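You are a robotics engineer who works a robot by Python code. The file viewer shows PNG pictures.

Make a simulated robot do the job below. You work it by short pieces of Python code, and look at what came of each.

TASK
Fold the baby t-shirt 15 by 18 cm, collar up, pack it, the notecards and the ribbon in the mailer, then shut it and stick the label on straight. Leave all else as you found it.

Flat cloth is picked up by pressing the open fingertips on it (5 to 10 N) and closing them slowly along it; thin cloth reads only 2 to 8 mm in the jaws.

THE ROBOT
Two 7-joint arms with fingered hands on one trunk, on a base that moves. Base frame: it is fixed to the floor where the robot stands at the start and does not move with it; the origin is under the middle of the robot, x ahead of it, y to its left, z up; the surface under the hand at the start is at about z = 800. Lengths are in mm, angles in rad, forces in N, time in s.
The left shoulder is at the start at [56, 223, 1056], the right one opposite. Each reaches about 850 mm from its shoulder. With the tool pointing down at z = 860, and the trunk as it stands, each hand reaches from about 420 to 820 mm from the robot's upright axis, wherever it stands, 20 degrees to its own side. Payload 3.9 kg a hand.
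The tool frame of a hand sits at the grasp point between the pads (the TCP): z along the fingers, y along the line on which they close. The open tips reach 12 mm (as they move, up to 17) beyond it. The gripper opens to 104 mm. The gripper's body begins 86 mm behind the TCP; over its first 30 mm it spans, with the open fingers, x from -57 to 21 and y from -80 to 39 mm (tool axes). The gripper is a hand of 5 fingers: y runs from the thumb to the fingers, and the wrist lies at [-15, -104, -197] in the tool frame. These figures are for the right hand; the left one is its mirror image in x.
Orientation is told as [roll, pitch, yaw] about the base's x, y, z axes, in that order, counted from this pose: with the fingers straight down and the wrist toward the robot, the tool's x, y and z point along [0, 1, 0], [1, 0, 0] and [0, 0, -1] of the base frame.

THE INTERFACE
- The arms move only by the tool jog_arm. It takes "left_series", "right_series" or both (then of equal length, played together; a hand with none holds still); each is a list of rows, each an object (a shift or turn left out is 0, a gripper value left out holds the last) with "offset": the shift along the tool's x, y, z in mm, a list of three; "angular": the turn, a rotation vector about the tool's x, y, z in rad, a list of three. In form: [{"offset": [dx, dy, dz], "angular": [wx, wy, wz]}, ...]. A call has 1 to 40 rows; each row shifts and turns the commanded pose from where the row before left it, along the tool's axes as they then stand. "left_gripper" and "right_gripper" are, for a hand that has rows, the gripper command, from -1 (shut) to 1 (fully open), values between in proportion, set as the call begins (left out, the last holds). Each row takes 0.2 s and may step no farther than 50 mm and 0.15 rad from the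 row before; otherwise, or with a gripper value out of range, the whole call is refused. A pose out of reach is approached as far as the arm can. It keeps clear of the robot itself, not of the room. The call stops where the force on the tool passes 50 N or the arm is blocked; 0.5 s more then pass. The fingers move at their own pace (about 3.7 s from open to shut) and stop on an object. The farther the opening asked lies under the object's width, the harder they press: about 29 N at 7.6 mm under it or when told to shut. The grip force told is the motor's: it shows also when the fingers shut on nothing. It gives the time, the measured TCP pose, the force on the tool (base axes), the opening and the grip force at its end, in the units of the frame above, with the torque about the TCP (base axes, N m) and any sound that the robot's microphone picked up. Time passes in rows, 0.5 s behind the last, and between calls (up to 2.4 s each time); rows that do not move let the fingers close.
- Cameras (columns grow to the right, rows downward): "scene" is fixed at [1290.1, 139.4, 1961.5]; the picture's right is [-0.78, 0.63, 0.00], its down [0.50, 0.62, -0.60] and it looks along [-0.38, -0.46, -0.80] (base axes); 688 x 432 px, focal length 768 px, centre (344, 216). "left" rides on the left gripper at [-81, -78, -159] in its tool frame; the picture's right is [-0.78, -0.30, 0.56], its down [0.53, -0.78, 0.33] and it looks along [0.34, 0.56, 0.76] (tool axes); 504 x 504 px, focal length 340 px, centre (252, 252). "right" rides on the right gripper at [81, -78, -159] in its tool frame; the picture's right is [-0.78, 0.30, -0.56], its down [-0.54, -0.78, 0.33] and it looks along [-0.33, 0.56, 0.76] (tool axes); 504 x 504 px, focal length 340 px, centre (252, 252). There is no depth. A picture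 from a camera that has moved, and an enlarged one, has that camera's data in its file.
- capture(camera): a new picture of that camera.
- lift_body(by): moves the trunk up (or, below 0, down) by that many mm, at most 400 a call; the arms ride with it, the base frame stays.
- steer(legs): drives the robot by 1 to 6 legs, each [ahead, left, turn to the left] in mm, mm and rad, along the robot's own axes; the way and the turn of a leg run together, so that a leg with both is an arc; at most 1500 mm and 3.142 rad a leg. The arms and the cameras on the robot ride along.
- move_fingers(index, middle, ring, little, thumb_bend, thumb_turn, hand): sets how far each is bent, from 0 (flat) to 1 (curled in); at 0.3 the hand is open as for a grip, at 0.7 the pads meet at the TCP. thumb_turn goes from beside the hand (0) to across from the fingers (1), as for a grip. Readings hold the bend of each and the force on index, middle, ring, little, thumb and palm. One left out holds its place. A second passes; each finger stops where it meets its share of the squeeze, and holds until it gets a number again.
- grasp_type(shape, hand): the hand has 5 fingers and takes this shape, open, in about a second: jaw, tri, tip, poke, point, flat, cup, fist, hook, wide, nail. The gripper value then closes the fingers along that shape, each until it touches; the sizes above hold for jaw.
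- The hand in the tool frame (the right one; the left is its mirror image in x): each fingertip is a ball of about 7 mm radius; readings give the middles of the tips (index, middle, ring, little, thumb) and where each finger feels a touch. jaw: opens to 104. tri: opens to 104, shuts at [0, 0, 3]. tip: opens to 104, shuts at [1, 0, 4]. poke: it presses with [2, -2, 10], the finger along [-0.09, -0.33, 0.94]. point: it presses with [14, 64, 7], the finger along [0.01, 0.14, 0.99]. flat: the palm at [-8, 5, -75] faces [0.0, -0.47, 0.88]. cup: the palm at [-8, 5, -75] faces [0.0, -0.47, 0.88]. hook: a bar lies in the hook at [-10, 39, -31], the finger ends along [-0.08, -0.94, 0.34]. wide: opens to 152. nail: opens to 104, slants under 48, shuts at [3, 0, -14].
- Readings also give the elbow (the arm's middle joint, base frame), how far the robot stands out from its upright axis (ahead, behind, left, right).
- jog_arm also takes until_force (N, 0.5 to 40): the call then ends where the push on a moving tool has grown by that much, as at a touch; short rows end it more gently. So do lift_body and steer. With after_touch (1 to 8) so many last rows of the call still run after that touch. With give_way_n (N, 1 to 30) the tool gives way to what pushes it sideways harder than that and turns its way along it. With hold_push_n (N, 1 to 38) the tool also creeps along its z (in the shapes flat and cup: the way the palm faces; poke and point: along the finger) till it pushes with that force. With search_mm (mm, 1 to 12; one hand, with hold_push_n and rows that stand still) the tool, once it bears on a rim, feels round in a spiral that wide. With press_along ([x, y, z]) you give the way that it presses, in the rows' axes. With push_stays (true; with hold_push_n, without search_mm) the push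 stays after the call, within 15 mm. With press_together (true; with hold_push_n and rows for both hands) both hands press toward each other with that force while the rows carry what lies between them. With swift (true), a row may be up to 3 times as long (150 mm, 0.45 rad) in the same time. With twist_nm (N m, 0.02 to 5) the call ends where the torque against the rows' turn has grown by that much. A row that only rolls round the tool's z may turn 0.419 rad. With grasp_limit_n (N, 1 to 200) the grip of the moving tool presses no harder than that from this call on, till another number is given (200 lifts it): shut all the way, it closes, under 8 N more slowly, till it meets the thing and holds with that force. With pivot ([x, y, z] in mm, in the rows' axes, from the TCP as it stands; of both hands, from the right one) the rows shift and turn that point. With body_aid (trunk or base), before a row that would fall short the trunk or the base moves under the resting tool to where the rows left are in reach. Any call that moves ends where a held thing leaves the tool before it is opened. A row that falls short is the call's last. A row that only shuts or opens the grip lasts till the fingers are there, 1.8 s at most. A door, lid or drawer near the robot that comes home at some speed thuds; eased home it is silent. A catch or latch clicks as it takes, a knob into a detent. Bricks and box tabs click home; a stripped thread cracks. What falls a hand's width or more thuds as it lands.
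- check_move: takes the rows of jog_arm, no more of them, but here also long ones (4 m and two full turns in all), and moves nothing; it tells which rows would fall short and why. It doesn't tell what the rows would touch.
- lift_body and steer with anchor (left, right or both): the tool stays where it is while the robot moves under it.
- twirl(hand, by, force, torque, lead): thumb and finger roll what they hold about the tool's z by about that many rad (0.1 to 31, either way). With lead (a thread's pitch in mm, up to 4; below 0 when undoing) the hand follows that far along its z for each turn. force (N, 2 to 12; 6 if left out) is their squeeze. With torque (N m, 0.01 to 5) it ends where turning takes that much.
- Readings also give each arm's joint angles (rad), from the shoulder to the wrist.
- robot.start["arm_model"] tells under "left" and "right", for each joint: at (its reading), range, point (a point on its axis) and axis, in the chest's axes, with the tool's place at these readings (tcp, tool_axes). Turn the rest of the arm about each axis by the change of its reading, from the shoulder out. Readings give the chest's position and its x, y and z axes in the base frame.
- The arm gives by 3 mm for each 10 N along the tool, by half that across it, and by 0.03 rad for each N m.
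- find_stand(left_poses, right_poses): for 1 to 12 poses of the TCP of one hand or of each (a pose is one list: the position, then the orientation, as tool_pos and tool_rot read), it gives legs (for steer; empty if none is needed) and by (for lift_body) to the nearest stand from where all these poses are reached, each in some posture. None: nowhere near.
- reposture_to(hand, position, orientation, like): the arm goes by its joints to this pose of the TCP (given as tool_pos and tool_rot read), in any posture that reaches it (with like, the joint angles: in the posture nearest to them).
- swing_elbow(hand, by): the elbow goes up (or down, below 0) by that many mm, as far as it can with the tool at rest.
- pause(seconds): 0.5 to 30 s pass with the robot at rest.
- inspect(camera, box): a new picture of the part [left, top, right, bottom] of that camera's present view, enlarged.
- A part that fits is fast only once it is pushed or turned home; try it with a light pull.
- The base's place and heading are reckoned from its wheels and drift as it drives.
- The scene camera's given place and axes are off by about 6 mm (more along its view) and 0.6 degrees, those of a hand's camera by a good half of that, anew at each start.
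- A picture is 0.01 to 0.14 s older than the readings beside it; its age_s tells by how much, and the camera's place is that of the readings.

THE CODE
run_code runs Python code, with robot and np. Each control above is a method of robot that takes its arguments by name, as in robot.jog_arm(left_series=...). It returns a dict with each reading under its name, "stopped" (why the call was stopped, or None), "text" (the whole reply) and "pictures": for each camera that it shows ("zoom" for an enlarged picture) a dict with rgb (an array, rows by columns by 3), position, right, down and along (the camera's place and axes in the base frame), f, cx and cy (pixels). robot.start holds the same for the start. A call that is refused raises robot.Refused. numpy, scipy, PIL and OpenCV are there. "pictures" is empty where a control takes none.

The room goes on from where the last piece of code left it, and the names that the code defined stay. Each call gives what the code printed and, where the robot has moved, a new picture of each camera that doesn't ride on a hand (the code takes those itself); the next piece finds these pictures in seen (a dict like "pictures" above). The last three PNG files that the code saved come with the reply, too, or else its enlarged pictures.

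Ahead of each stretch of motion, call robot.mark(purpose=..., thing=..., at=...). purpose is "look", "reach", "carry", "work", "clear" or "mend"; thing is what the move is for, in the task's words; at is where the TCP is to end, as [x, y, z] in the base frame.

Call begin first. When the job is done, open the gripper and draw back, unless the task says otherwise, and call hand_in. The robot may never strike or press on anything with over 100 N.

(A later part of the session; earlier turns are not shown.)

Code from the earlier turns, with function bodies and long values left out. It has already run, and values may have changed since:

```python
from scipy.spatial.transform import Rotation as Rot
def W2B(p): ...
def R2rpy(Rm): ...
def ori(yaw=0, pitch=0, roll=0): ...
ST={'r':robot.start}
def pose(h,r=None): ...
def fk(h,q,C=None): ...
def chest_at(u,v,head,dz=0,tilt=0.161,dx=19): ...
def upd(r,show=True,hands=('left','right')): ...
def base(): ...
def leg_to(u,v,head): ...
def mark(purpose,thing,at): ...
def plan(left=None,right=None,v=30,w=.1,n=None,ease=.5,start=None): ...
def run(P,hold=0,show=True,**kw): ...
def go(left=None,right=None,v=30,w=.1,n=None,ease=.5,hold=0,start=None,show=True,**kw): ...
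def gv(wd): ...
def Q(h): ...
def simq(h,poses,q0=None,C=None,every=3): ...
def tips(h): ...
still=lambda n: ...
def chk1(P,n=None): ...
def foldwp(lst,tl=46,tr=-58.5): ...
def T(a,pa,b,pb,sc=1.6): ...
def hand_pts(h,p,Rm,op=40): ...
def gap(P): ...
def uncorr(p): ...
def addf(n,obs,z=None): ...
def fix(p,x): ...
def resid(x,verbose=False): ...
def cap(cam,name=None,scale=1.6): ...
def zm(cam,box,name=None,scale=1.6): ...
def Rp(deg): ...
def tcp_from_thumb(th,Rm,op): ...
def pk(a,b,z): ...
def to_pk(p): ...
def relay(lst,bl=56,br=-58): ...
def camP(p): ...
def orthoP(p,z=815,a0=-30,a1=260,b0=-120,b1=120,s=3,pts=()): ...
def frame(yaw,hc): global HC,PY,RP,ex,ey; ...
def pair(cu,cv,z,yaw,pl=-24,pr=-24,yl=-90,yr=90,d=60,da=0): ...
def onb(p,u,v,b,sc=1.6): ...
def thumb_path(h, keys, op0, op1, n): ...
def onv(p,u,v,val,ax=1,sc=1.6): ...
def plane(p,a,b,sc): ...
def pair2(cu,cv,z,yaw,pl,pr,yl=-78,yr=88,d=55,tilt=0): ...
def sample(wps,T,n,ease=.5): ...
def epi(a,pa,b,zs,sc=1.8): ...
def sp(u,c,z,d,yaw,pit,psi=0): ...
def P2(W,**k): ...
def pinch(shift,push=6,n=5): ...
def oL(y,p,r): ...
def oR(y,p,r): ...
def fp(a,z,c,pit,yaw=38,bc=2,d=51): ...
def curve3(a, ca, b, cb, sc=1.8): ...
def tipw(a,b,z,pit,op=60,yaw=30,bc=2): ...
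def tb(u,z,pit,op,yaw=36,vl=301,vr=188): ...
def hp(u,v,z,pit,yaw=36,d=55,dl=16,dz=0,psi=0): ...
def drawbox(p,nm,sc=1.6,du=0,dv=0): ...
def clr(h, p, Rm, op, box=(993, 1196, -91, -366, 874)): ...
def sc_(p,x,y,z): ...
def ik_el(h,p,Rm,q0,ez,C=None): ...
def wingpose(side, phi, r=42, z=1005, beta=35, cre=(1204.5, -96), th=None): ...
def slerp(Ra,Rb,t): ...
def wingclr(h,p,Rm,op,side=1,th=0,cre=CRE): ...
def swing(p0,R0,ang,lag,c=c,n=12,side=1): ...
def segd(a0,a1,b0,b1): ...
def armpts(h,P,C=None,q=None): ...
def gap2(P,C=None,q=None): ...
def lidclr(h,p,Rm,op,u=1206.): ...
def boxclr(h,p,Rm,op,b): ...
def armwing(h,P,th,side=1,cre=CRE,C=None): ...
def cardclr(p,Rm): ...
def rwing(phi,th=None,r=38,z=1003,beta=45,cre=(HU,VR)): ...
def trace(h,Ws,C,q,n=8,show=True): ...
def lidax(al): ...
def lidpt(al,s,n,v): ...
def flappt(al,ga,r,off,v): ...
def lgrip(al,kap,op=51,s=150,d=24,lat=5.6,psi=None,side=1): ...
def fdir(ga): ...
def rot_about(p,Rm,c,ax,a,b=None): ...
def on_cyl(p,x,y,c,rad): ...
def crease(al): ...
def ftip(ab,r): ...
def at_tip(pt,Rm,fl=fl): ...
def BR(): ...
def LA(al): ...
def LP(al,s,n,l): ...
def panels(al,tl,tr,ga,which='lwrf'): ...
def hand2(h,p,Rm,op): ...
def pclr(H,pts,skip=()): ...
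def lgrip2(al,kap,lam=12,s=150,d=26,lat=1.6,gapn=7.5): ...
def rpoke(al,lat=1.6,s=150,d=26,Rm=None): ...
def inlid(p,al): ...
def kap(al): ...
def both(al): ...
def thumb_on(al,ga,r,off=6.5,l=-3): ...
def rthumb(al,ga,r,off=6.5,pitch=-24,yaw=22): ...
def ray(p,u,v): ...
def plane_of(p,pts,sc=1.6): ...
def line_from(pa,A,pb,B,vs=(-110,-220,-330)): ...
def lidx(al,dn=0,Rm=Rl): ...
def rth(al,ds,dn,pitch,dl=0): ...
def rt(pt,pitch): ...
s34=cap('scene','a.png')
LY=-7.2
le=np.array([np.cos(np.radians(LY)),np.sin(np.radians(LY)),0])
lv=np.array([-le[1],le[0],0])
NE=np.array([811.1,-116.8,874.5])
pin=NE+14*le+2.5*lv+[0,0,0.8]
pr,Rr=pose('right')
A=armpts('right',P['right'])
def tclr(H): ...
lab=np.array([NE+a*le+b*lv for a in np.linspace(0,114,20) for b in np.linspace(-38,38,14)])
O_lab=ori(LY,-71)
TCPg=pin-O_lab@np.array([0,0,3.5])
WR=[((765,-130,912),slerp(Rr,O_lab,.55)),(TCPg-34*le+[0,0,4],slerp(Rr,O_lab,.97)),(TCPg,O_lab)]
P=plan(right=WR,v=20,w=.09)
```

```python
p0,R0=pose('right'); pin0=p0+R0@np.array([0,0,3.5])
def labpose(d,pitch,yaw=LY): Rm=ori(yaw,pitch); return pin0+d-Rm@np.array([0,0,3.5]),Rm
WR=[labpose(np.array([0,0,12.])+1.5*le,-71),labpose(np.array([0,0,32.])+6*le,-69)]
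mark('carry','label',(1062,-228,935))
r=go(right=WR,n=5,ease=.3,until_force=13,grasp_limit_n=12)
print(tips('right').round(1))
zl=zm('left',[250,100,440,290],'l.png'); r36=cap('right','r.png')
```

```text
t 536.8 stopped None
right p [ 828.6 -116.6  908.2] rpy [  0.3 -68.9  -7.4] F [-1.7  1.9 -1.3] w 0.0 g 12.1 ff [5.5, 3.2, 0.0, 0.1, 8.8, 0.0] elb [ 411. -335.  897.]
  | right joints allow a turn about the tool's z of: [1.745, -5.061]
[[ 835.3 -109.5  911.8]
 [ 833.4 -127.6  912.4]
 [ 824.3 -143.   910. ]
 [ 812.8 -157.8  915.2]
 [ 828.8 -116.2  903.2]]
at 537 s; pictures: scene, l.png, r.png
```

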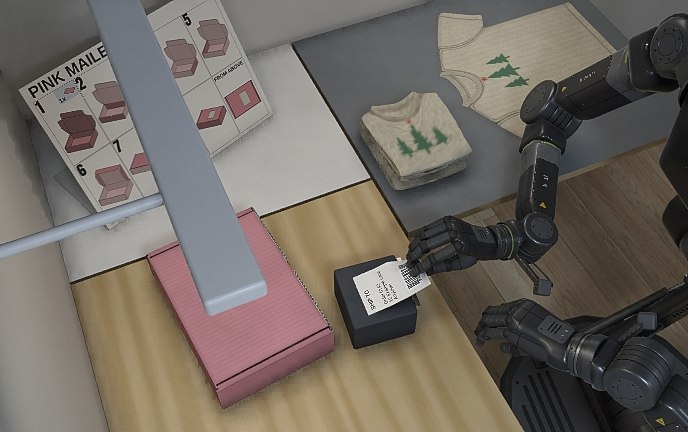

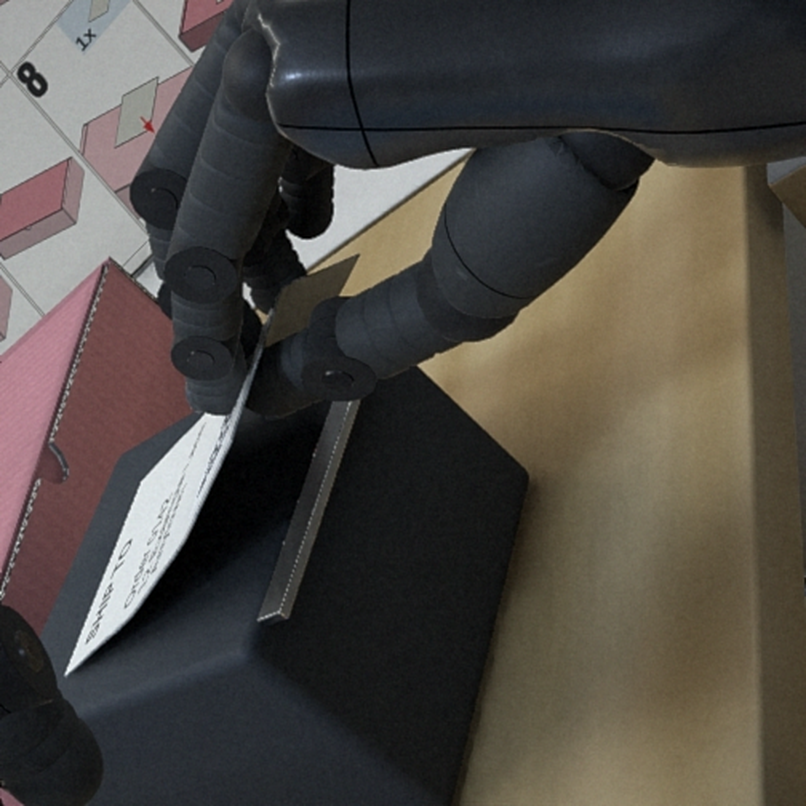

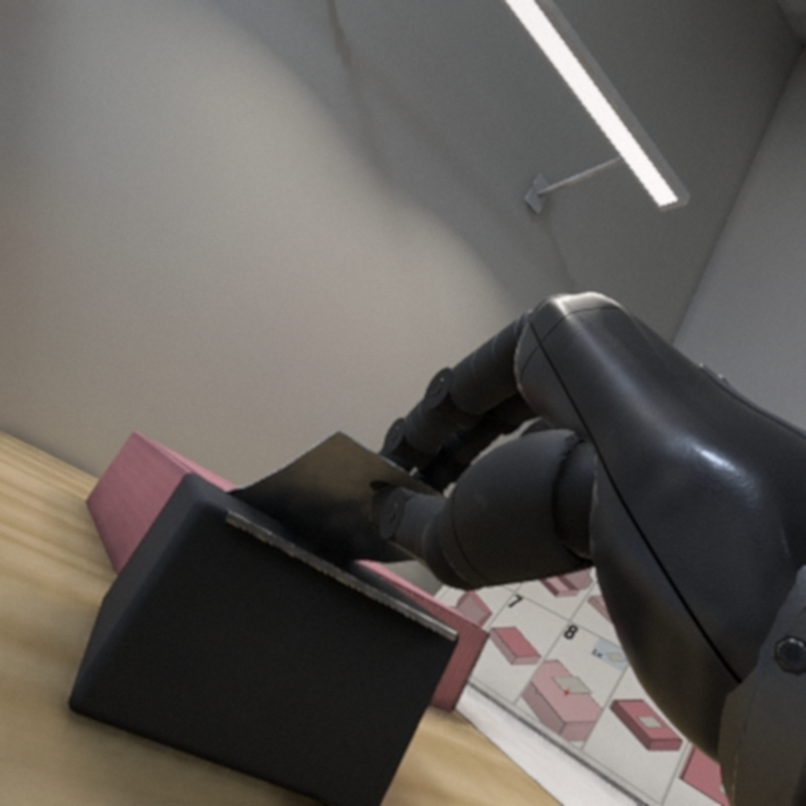

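```python
WR=[labpose(np.array([0,0,65.])+18*le,-68),labpose(np.array([0,0,112.])+26*le,-66,-2)]
r=go(right=WR,n=6,ease=.3,until_force=8)
print(tips('right').round(1))
l37=cap('left','l.png'); r37=cap('right','r.png'); s37=cap('scene','a.png')
```

```text
t 540.5 stopped None
right p [ 849.7 -121.1  988.6] rpy [  0.6 -66.3  -2.8] F [-1.8  2.1 -2. ] w 0.0 g 12.1 ff [6.1, 3.2, 0.1, 0.0, 9.3, 0.0] elb [ 440. -361.  926.]
  | right joints allow a turn about the tool's z of: [1.571, -2.269]
[[ 855.9 -113.9  991.5]
 [ 854.3 -132.5  993.2]
 [ 847.7 -147.8  990.4]
 [ 837.7 -163.5  996. ]
 [ 849.7 -120.6  983.6]]
at 541 s; pictures: scene, l.png, r.png, a.png
```

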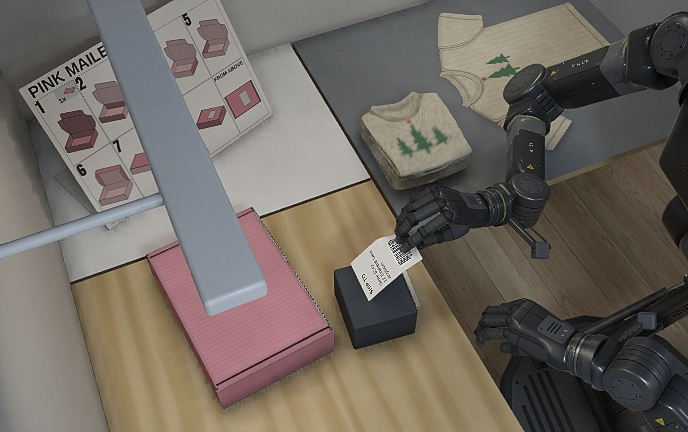

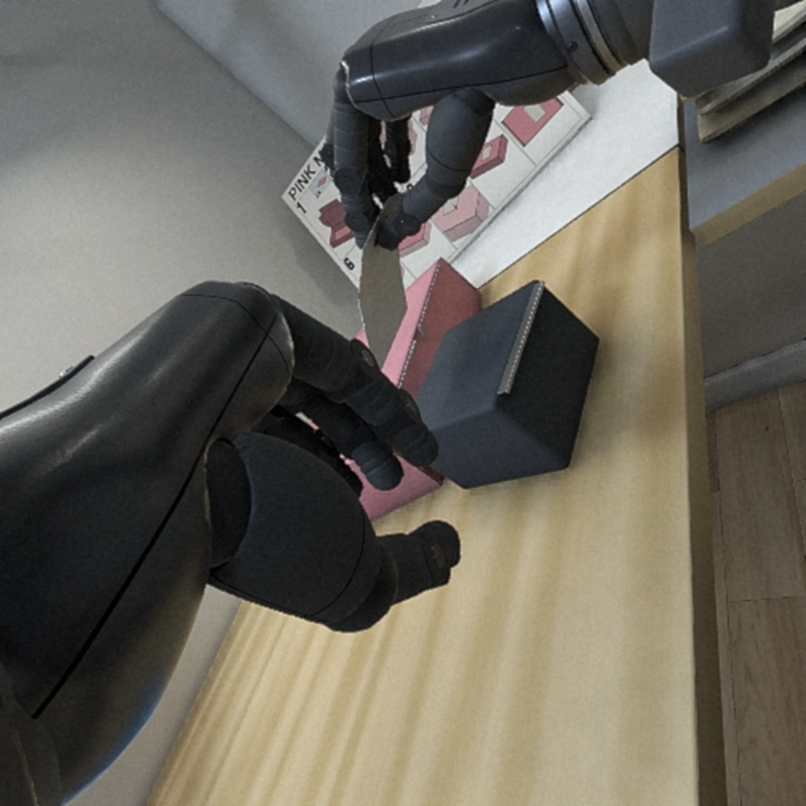

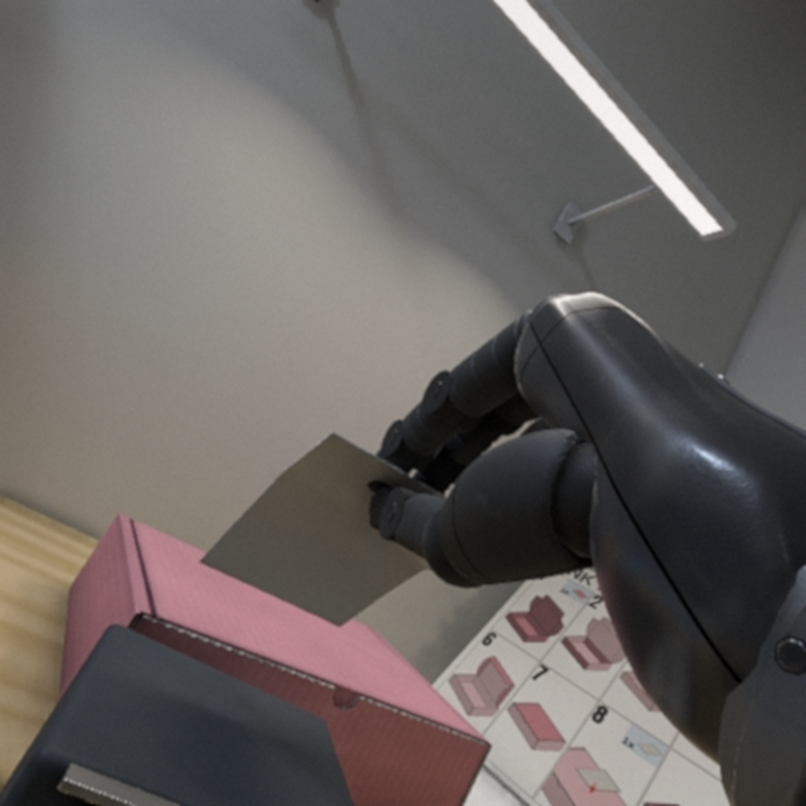

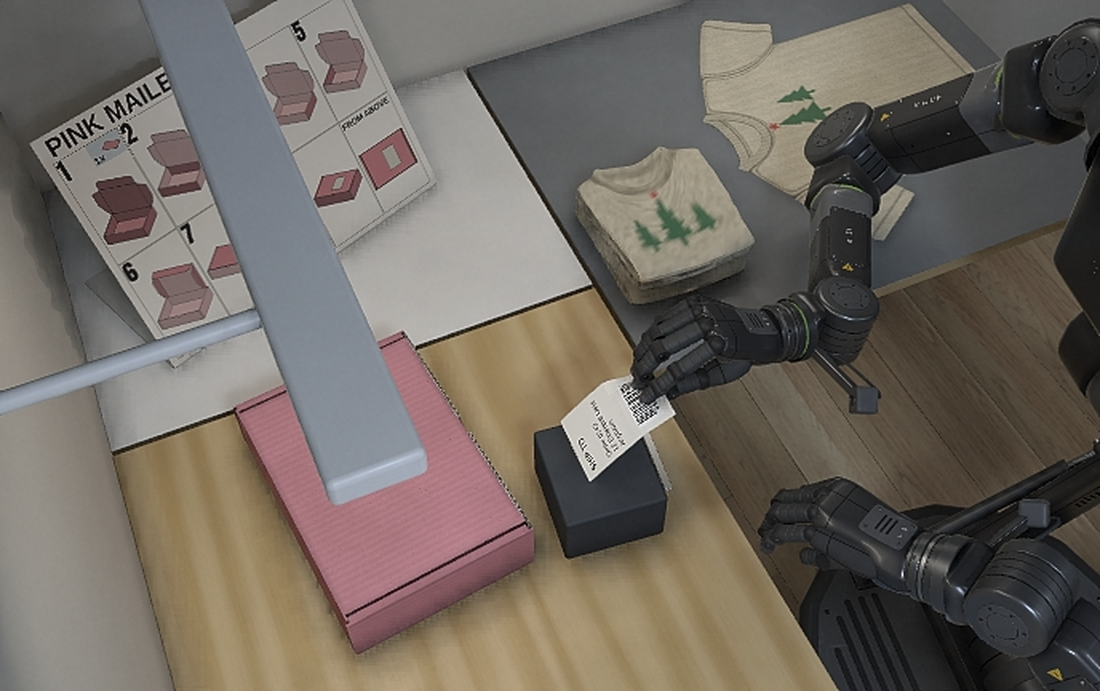

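```python
zl=zm('left',[200,100,300,250],'l.png'); zr=zm('right',[110,250,290,410],'r.png'); zs=zm('scene',[335,215,440,315],'a.png')
# scene correction from the dispenser/label corners measured earlier
for nm,px,ref in [('NL',(690,473),(815.4,-79.2,874.4)),('NR',(666,415),(806.9,-154.4,874.4)),('FL',(584,501),(929,-94,875)),('FR',(564,440),(920.2,-170.2,874.6))]: print(nm,(np.array(ref)-sc_(s34,*px,ref[2])).round(1))
print('FR',T(r37,(338,626),l37,(406,308)),'NL',T(r37,(333,433),l37,(364,252)))
```

```text
NL [ -0.6 -14.2   0.4]
NR [  0.9 -15.4   0.4]
FL [  0. -15.   0.]
FR [  2.2 -16.2  -0.4]
FR (array([ 921.88, -162.33,  924.04]), [np.float64(0.6450707834521547), np.float64(0.6450707834514926)]) NL (array([841.05, -84.22, 992.05]), [np.float64(1.3012316708875242), np.float64(1.3012316708874478)])
at 541 s; pictures: l.png, r.png, a.png
```

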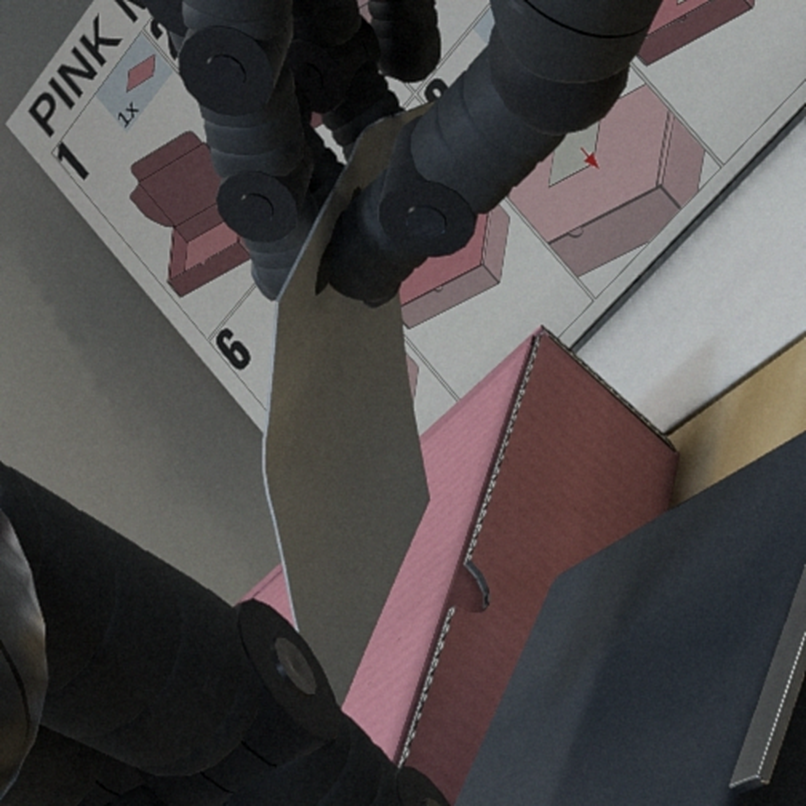

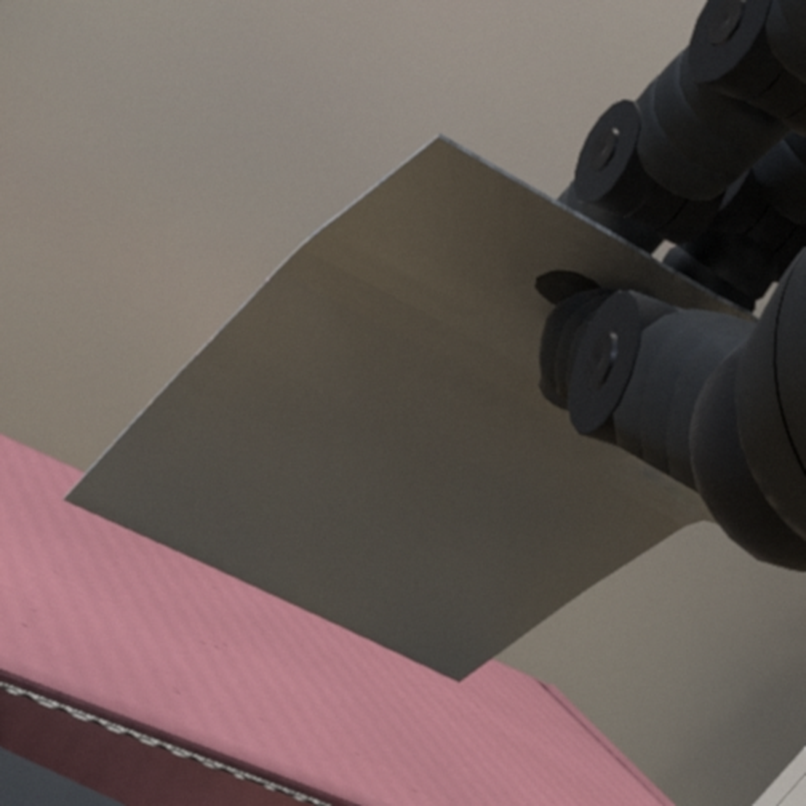

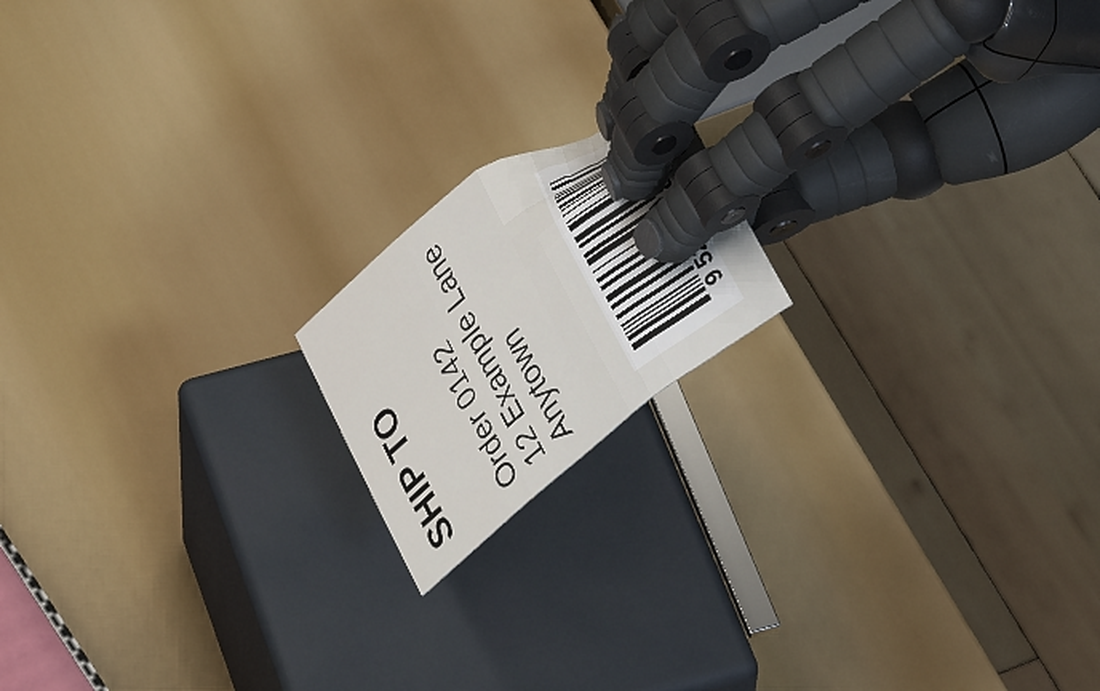

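```python
def shifted(p,d): q=dict(p); q['position']=np.array(p['position'])+np.array(d); return q
zs_=shifted(zs,[0.6,-15.2,0])
FL=T(zr,(65,498),zs_,(422,596)); FR=T(zr,(460,681),zs_,(295,334)); NL=T(zr,(440,134),zs_,(792,303)); print(FL,FR,NL,T(zr,(460,681),zl,(429,497)))
d=FL[0]-FR[0]; print('far edge len',np.linalg.norm(d),'yaw',np.degrees(np.arctan2(-d[0],d[1])),'roll',np.degrees(np.arcsin(d[2]/np.linalg.norm(d))))
p0,R0=pose('right'); LT=np.array([R0.T@(x[0]-p0) for x in (FL,FR,NL)]); print(LT.round(1),'far mid rel',((FL[0]+FR[0])/2-p0).round(1))
s37_=shifted(s37,[0.6,-15.2,0])
for nm,a,b in [('BL',(119,514),(347,626)),('FL',(131,620),(535,533)),('FR',(490,743),(403,331))]: print(nm,T(r37,a,s37_,b),sc_(s37_,*b,871).round(1))
print('BR',sc_(s37_,234,410,871).round(1))
```

```text
(array([927.41, -88.98, 922.11]), [np.float64(1.2773939420624472), np.float64(1.2773939420624925)]) (array([ 924.71, -164.17,  923.38]), [np.float64(1.3083568873436777), np.float64(1.3083568873438722)]) (array([841.92, -84.62, 993.56]), [np.float64(0.2396632377028983), np.float64(0.2396632377030634)]) (array([ 921.44, -163.32,  923.51]), [np.float64(1.2405612545005733), np.float64(1.2405612545008167)])
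far edge len 75.2459233141822 yaw -2.0550938423689207 roll -0.970012381361293
[[ 34.9 -30.3  96.8]
 [-40.3 -28.7  96.4]
 [ 36.1   0.7 -10.3]] far mid rel [ 76.4  -5.5 -65.9]
BL (array([1190.75,  -67.72,  872.17]), [np.float64(2.69371161433411), np.float64(2.6937116143341435)]) [1191.  -65.  871.]
FL (array([988.01, -87.59, 868.55]), [np.float64(2.5933961457769876), np.float64(2.593396145777033)]) [989. -83. 871.]
FR (array([1021.42, -376.64,  873.23]), [np.float64(2.892639740644269), np.float64(2.8926397406444666)]) [1023. -375.  871.]
BR [1223. -348.  871.]
at 541 s; pictures: none, as the robot has not moved
```

```python
Cn=chest_at(590,25,-21,dz=101,tilt=.05,dx=-13)
q1,e=ik_el('right',*pose('right'),Q('right'),1030); print(q1.round(2),e,fk('right',q1)[2][3].round(0))
pr,Rr=pose('right'); b0=base(); Rz=Rot.from_euler('z',np.radians(-21-b0[2])).as_matrix()
ride=lambda p,Rm:(np.array([590,25,0])+Rz@(p-[b0[0],b0[1],0]),Rz@Rm)
Ws=[ride(pr,Rr),(np.array([1087,-218,947.]),ori(5.5,-66)),(np.array([1070,-220,905.]),ori(5.5,-56)),(np.array([1020,-235,915.]),ori(5.5,-50)),(np.array([1060,-315,885.]),ori(25,-10))]
print(Ws[0][0].round(0))
q=q1
for k in range(1,len(Ws)):
    A=armpts('right',plan(right=[Ws[k]],start={'right':Ws[k-1]},n=6)['right'],Cn,q); q=A[-1][1]
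    print(Ws[k][0],q.round(2),fk('right',q,Cn)[2][[3,5]].round(0).tolist(),tclr(A[-1][0]),'disp',round(boxclr('right',*Ws[k],2,(836,962,-195,-60,801,875))))
pl,Rl=pose('left')
trace('left',[ride(pl,Rl),(np.array([1140,-150,930.]),ori(-80,-5)),(np.array([1137,-215,882.]),ori(-80,0)),(np.array([1055,-223,882.]),ori(-80,0))],Cn,Q('left'))
HL=hand2('left',np.array([1137,-215,882.]),ori(-80,0),10); HR=hand2('right',*Ws[2],2)
print((np.linalg.norm(HL[:,None,:3]-HR[None,:,:3],axis=2)-HL[:,None,3]-HR[None,:,3]).min())
```

```text
[ 1.07  0.74 -1.63  2.1  -0.86 -1.32  1.8 ] 0.00075303460857538 [ 510. -401. 1030.]
[1044. -248.  989.]
[1087. -218.  947.] [ 1.11  0.73 -1.69  1.86 -1.08 -0.94  2.17] [[670.0, -461.0, 1034.0], [867.0, -254.0, 932.0]] [83, 111, 45] disp 34
[1070. -220.  905.] [ 1.12  0.76 -1.74  1.91 -0.91 -0.88  2.06] [[663.0, -467.0, 1039.0], [851.0, -256.0, 929.0]] [58, 102, 39] disp 26
[1020. -235.  915.] [ 1.17  0.92 -1.78  2.12 -0.75 -0.87  1.94] [[625.0, -492.0, 1066.0], [804.0, -271.0, 962.0]] [71, 113, 51] disp 52
[1060. -315.  885.] [ 2.01  0.6  -2.54  1.63 -0.19  0.08  2.08] [[716.0, -449.0, 1253.0], [942.0, -387.0, 1061.0]] [67, 246, 207] disp 143
l [1140. -150.  930.] [  0.  -5. -80.] [ 1.1   0.36 -0.84  1.4   1.17 -1.24 -0.29] 0.0 0.0 elb [ 991.  220. 1018.] wr [1134.  -28. 1117.] 509
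l [1137. -215.  882.] [  0.   0. -80.] [ 1.15  0.14 -0.94  1.1   1.08 -1.18 -0.32] 0.0 0.0 elb [ 983.  147. 1024.] wr [1134. -110. 1079.] 558
l [1055. -223.  882.] [  0.   0. -80.] [ 1.06  0.18 -0.99  1.43  0.96 -1.24 -0.04] 0.0 0.0 elb [973. 163. 997.] wr [1052. -118. 1079.] 502
41.64993943287085
at 541 s; pictures: none, as the robot has not moved
```

```python
mark('carry','label',(1087,-218,937))
upd(robot.swing_elbow(hand='right',by=105),hands=('right',))
if W2B(ST['r']['right_elbow'])[2]>995:
    lg=leg_to(590,25,-21); print(lg)
    upd(robot.steer(legs=[lg]))
    print(base(),Q('left'),Q('right'))
l38=cap('left','l.png'); r38=cap('right','r.png'); s38=cap('scene','a.png')
```

```text
t 542.0 stopped None
right p [ 849.7 -120.8  988.5] rpy [  1.2 -66.   -3.3] F [-1.7  2.  -1.7] w 0.0 g 11.9 ff [6.5, 2.9, 0.0, 0.0, 9.5, 0.0] elb [ 513. -403. 1030.]
[238.49000341190768, 23.725457639200556, -0.1785191429188092]
t 544.5 stopped None
left p [1010.9  -58.4  945.3] rpy [ 10.4 -27.8 -80.9] F [ 0.7  0.2 -0.2] w 19.4 g 0.2 ff [0.0, 0.0, 0.0, 0.0, 0.0, 0.0] elb [888. 394. 967.]
right p [1039.8 -248.7  988.5] rpy [  1.1 -65.9 -13.5] F [-1.9  2.1 -1.4] w 0.0 g 12.6 ff [6.4, 3.3, 0.0, 0.0, 9.7, 0.1] elb [ 658. -465. 1030.]
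(np.float64(588.9477143177272), np.float64(22.202698032550902), np.float64(-21.199438419840458)) [ 0.53  0.83 -0.63  2.27  0.9  -0.82 -0.03] [ 1.08  0.74 -1.64  2.11 -0.84 -1.32  1.8 ]
at 544 s; pictures: scene, l.png, r.png, a.png
```

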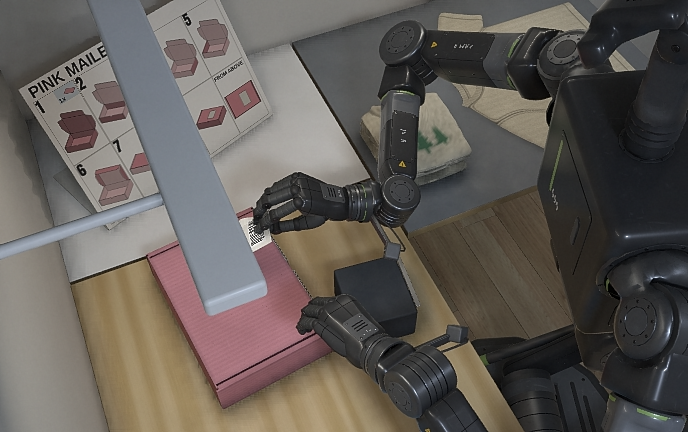

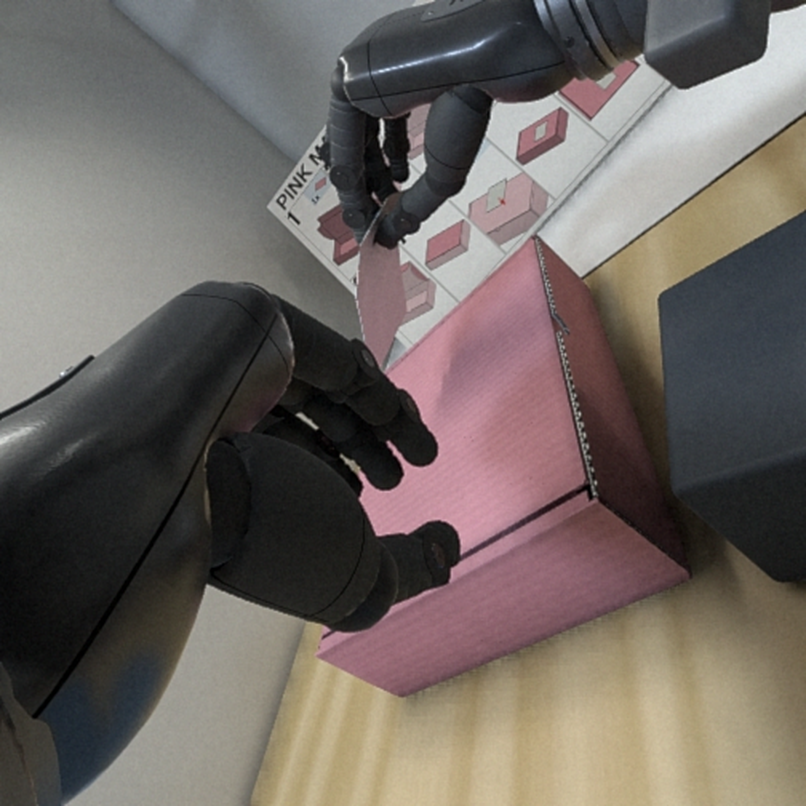

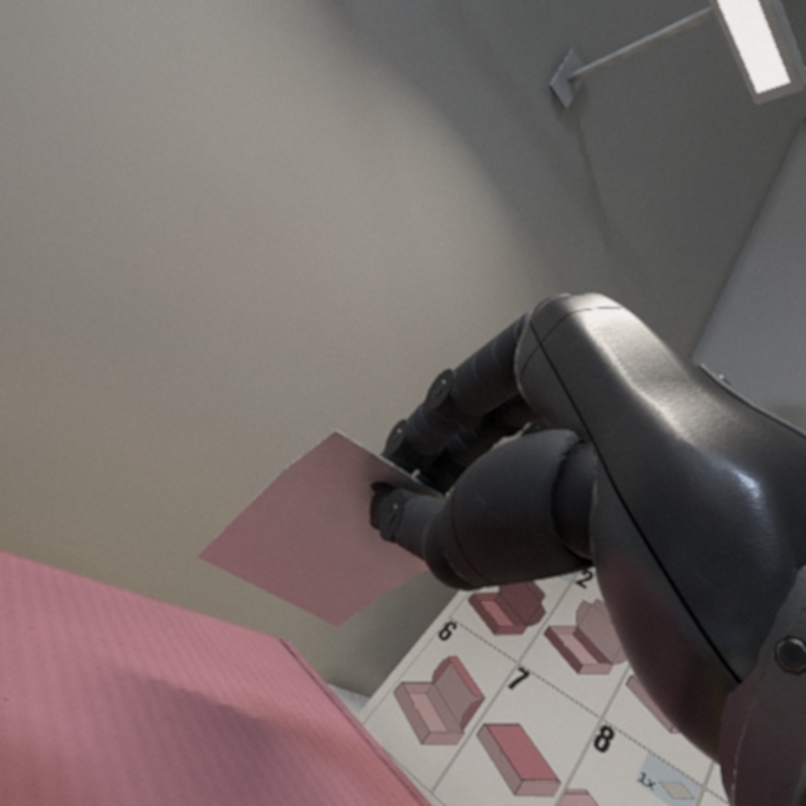

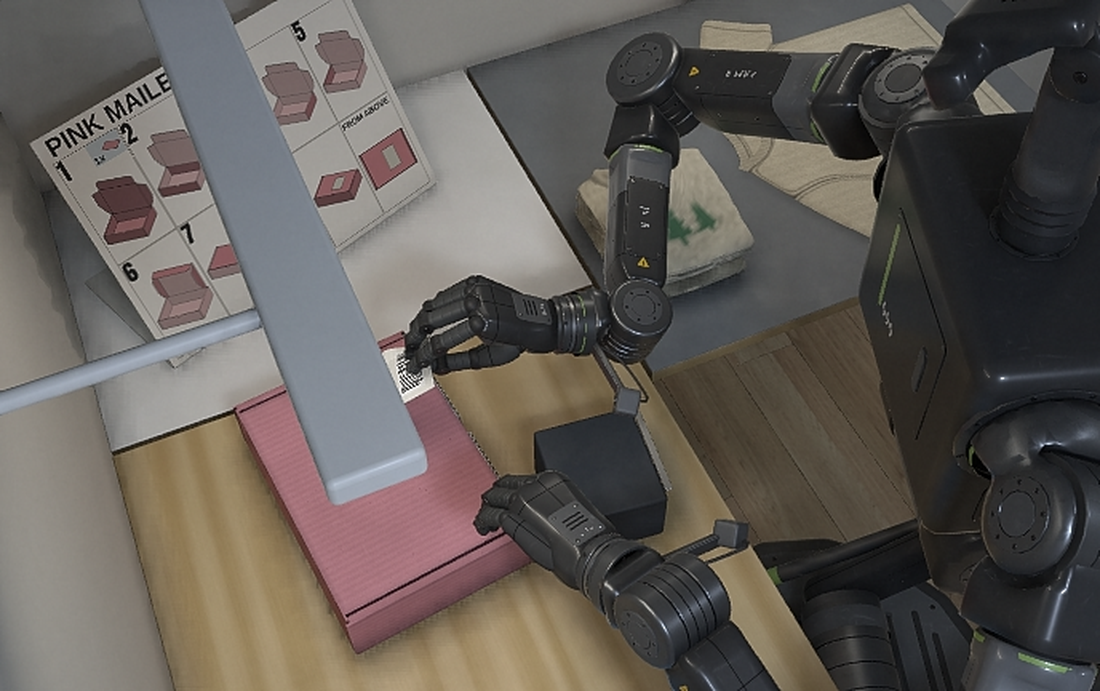

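```python
for z in (871,873):
    c=[sc_(l38,x,y,z) for x,y in [(596,498),(536,238),(317,656)]]; print(z,[x.round(1) for x in c],np.linalg.norm(c[0]-c[1]).round(1),np.linalg.norm(c[0]-c[2]).round(1),np.degrees(np.arctan2(c[1][0]-c[0][0],c[0][1]-c[1][1])).round(1),np.degrees(np.arctan2(c[2][1]-c[0][1],c[2][0]-c[0][0])).round(1))
b1,b2=sc_(l38,690,577,801),sc_(l38,402,696,801); print('bottom',b1.round(1),b2.round(1),np.degrees(np.arctan2(*(b2-b1)[[1,0]])))
print('R',sc_(r38,283,638,871).round(1),sc_(r38,2,550,871).round(1),sc_(r38,428,804,871).round(1))
sc=[sc_(s38,x,y,871) for x,y in [(535,533),(403,331),(347,626),(234,410)]]; print([x.round(1) for x in sc],np.mean(sc,0))
yb=np.degrees(np.arctan2(*((sc[2]+sc[3]-sc[0]-sc[1])[[1,0]]))); d=sc[1]+sc[3]-sc[0]-sc[2]; print('scene yaw',yb,np.degrees(np.arctan2(d[0],-d[1])))
```

```text
871 [array([990., -94., 871.]), array([1017., -374.,  871.]), array([1190.,  -70.,  871.])] 281.3 201.4 5.5 6.8
873 [array([989., -92., 873.]), array([1016., -369.,  873.]), array([1186.,  -68.,  873.])] 278.3 198.5 5.6 6.9
bottom [991. -93. 801.] [1192.  -72.  801.] 5.96448710125312
R [1231. -363.  871.] [1209. -176.  871.] [1073. -380.  871.]
[array([988., -68., 871.]), array([1022., -360.,  871.]), array([1190.,  -50.,  871.]), array([1223., -333.,  871.])] [1105.75 -202.75  871.  ]
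scene yaw 6.371398594410645 6.646232678606523
at 544 s; pictures: none, as the robot has not moved
```

```python
BC=np.array([1107.4,-227.,871.]); BYW=6.3
def bax(): Rz=Rot.from_euler('z',np.radians(BYW)).as_matrix(); return Rz[:,0],Rz[:,1]
def labR(pitch):
    eu,ev=bax(); Rm=ori(BYW,pitch); d=Rm@(LT[0]-LT[1]); d/=np.linalg.norm(d)
    return Rot.from_rotvec(np.cross(d,ev)).as_matrix()@Rm
eu,ev=bax(); Rm=labR(-66); fe=BC+57*eu
hov=(fe+[0,0,12]-Rm@((LT[0]+LT[1])/2),Rm); print(hov[0].round(1),np.degrees(R2rpy(Rm)).round(1))
O_pin=ori(-80,0,6)
pl,Rl=pose('left'); pr,Rr=pose('right')
W=[(((1075,-75,948),slerp(Rl,O_pin,.5)),((pr+hov[0])/2+[0,0,8],slerp(Rr,Rm,.6))),(((1135,-125,935),O_pin),hov)]
P=P2(W,v=22,w=.08); print(len(P['left']),gap2(P))
if chk1(P):
    mark('carry','label',hov[0]-[0,0,12])
    run(P,left_gripper=gv(8))
    l39=cap('left','l.png'); r39=cap('right','r.png'); s39=cap('scene','a.png')
```

```text
[1088.1 -227.5  949.3] [  2.9 -66.    3.4]
8 [ 90 104 113 100  82  61  42  31]
check: every row is in reach
t 546.9 stopped None
left p [1135.4 -125.9  934.7] rpy [  6.1   0.  -80.3] F [ 0.5  0.3 -0.6] w 8.0 g 0.1 ff [0.1, 0.1, 0.0, 0.1, 0.0, 0.1] elb [ 990.  234. 1029.]
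right p [1088.8 -227.7  950. ] rpy [  2.9 -66.    3.4] F [-2.   3.3 -2.8] w 0.0 g 12.0 ff [6.2, 3.3, 0.1, 0.0, 9.6, 0.0] elb [ 664. -466. 1036.]
  | left joints allow a turn about the tool's z of: [1.396, -1.745]
  | right joints allow a turn about the tool's z of: [3.142, -2.269]
at 547 s; pictures: scene, l.png, r.png, a.png
```

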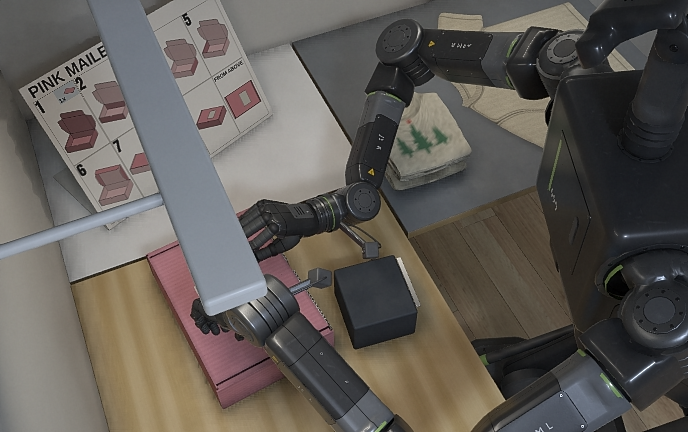

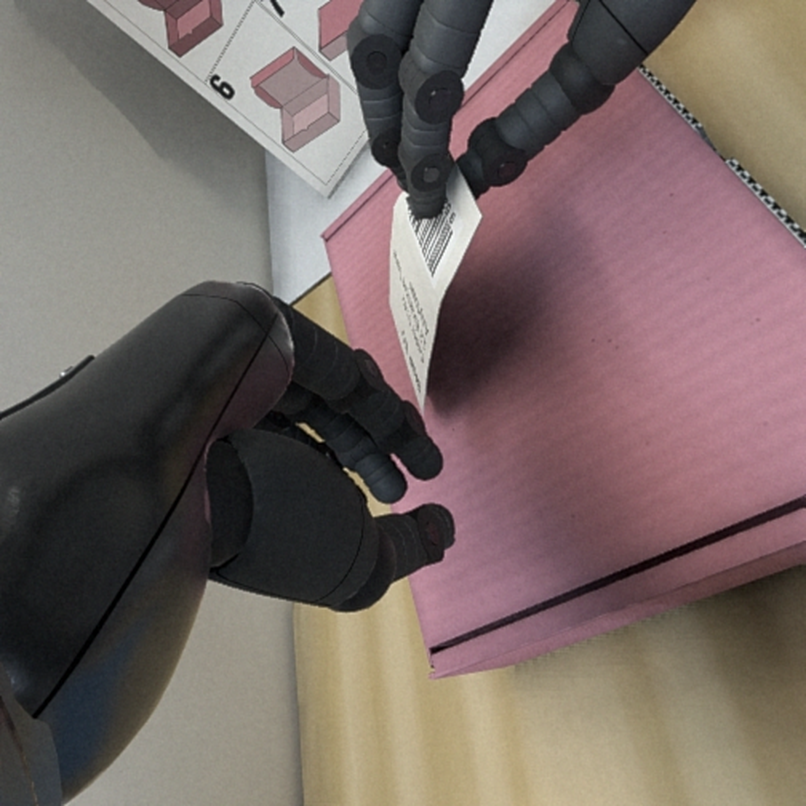

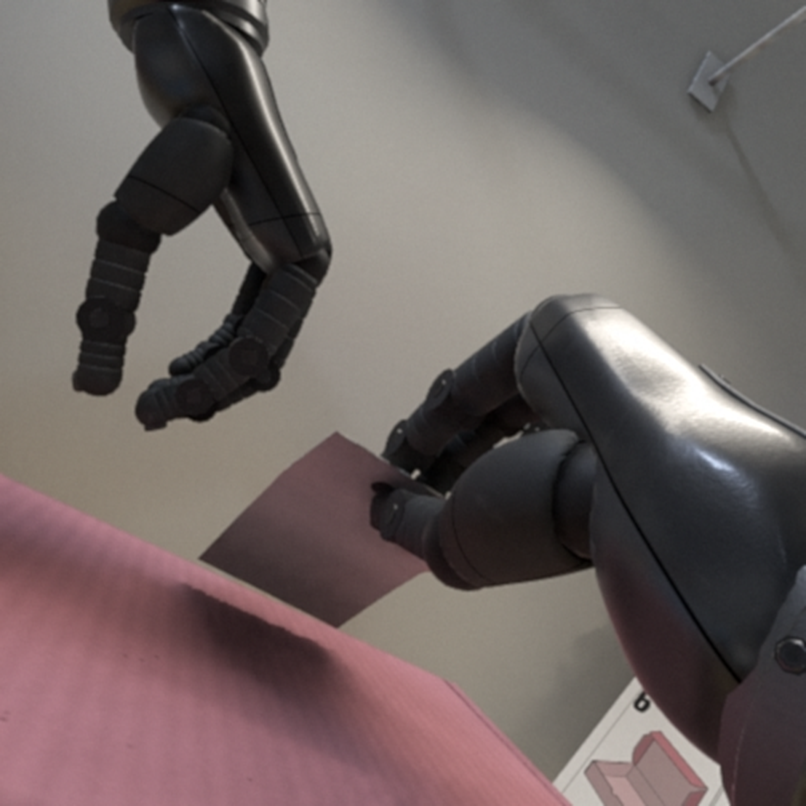

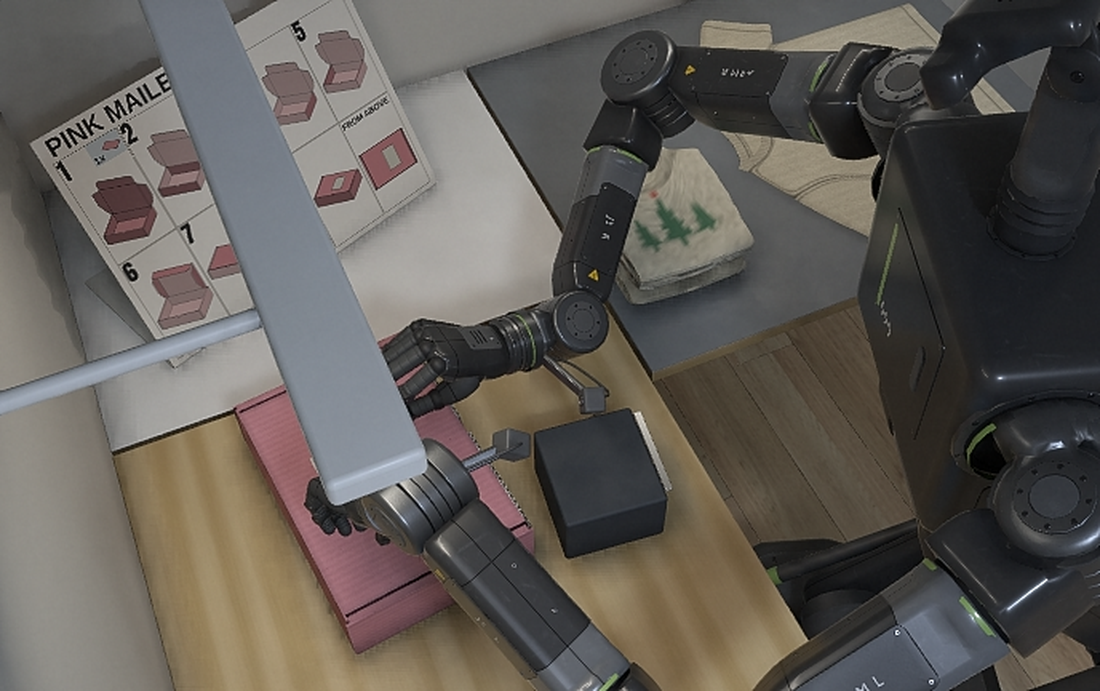

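```python
FL=T(r39,(199,559),l39,(421,409)); FR=T(r39,(337,627),l39,(388,300)); NL=T(r39,(335,433),l39,(482,215)); print(FL,FR,NL)
d=FL[0]-FR[0]; print('len',np.linalg.norm(d),'yaw',np.degrees(np.arctan2(-d[0],d[1])),'mid',(FL[0]+FR[0])/2)
bl=sc_(l39,432,678,871); br=sc_(l39,323,236,871); print('back corners',bl.round(1),br.round(1),T(r39,(447,679),l39,(323,236)),'yaw',np.degrees(np.arctan2(br[0]-bl[0],bl[1]-br[1])))
a,b=sc_(l39,433,651,871),sc_(l39,804,502,871); print('left gap line',a.round(1),b.round(1),np.degrees(np.arctan2(*(a-b)[[1,0]])))
a,b=sc_(l39,641,68,871),sc_(l39,804,236,871); print('front',a.round(1),b.round(1),np.degrees(np.arctan2(a[0]-b[0],b[1]-a[1])),'notch',sc_(l39,703,133,871).round(1),sc_(l39,730,161,871).round(1))
eu,ev=bax()
for nm,x in [('FL',FL[0]),('FR',FR[0]),('NL',NL[0]),('bl',bl),('br',br),('n1',sc_(l39,703,133,871)),('n2',sc_(l39,730,161,871))]: print(nm,round((x-BC)@eu,1),round((x-BC)@ev,1),round(x[2]-871,1))
```

```text
(array([1158.55, -184.76,  886.52]), [np.float64(0.9006439821910336), np.float64(0.9006439821910319)]) (array([1165.86, -257.78,  885.19]), [np.float64(0.8092193079939994), np.float64(0.8092193079941524)]) (array([1074.88, -194.28,  956.42]), [np.float64(0.9107053870829505), np.float64(0.9107053870828892)])
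len 73.39911573235536 yaw 5.71777132585262 mid [1162.2  -221.27  885.85]
back corners [1193.  -72.  871.] [1220. -361.  871.] (array([1214.9 , -352.26,  876.2 ]), [np.float64(0.8372688191698636), np.float64(0.8372688191700066)]) yaw 5.337399988442696
left gap line [1189.  -83.  871.] [1037.  -98.  871.] 5.635940698293445
front [1011. -300.  871.] [ 998. -182.  871.] 6.286893361736462 notch [1005. -247.  871.] [1003. -227.  871.]
FL 55.5 36.4 15.5
FR 54.7 -37.0 14.2
NL -28.7 36.1 85.4
bl 102.1 144.7 0.0
br 97.2 -145.5 0.0
n1 -104.0 -8.6 0.0
n2 -103.8 11.5 0.0
at 547 s; pictures: none, as the robot has not moved
```

```python
BYW=6.0; eu,ev=bax()
pr,Rr=pose('right'); PZ=np.array([0,0,3.5]); pinp=pr+Rr@PZ
fe=(FL[0]+FR[0])/2; fe0=np.array([fe[0],fe[1],871.]); rel=pinp-fe; print('pinch rel',rel@eu,rel@ev,rel[2])
def lay(x,h,dp):
    Rm=Rot.from_rotvec(ev*np.radians(dp)).as_matrix()@Rr
    return fe0+x*eu+(rel@ev)*ev+[0,0,h]-Rm@PZ,Rm
WR=[lay(rel@eu,rel[2],0),lay(-83,53,3),lay(-88,43,7),lay(-90,33,10)]
print([(w[0].round(0),np.degrees(R2rpy(w[1])).round(0)) for w in WR])
O_pin=ori(-82,0,1); pinL=fe0-25*eu+[0,0,11]
pl,Rl=pose('left')
WL=[(pl+[1,-12,-2],Rl),(pl+[2,-40,-8],slerp(Rl,O_pin,.4)),(pinL+[0,22,32],slerp(Rl,O_pin,.8)),(pinL+[0,0,16],O_pin)]
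P=plan(WL,WR,n=11,ease=.3)
def hgap(P,ol,orr): return [round((np.linalg.norm(a[:,None,:3]-b[None,:,:3],axis=2)-a[:,None,3]-b[None,:,3]).min()) for a,b in [(hand2('left',*x,ol),hand2('right',*y,orr)) for x,y in zip(P['left'],P['right'])]]
g=hgap(P,8,0); print(g,'thumb low',round((hand2('right',*WR[-1],0)[[4,17,18,19],2]-hand2('right',*WR[-1],0)[[4,17,18,19],3]).min()))
if min(g)>12 and chk1(P):
    mark('carry','label',WR[-1][0])
    run(P)
    l40=cap('left','l.png'); r40=cap('right','r.png')
```

```text
pinch rel -70.44775610409172 1.3581795440769984 62.72568607686503
[(array([1089., -228.,  935.]), array([  3., -66.,   3.])), (array([1076., -229.,  926.]), array([  3., -63.,   4.])), (array([1072., -229.,  916.]), array([  2., -59.,   4.])), (array([1070., -230.,  906.]), array([  2., -56.,   4.]))]
[52, 49, 45, 44, 43, 42, 40, 40, 40, 40, 40, 41] thumb low 884
check: every row is in reach
t 550.0 stopped None
left p [1137.6 -223.8  897.7] rpy [  1.1   0.1 -81.9] F [ 0.6  0.4 -0.8] w 8.0 g 0.1 ff [0.0, 0.0, 0.0, 0.0, 0.1, 0.0] elb [ 981.  138. 1035.]
right p [1069.  -229.9  905.7] rpy [  2.2 -55.9   4. ] F [-1.4  2.6 -2.1] w 0.2 g 11.6 ff [6.1, 3.8, 0.0, 0.1, 9.8, 0.1] elb [ 654. -472. 1039.]
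  | left joints allow a turn about the tool's z of: [0.698, -2.094]
  | right joints allow a turn about the tool's z of: [2.967, -2.094]
at 550 s; pictures: scene, l.png, r.png
```

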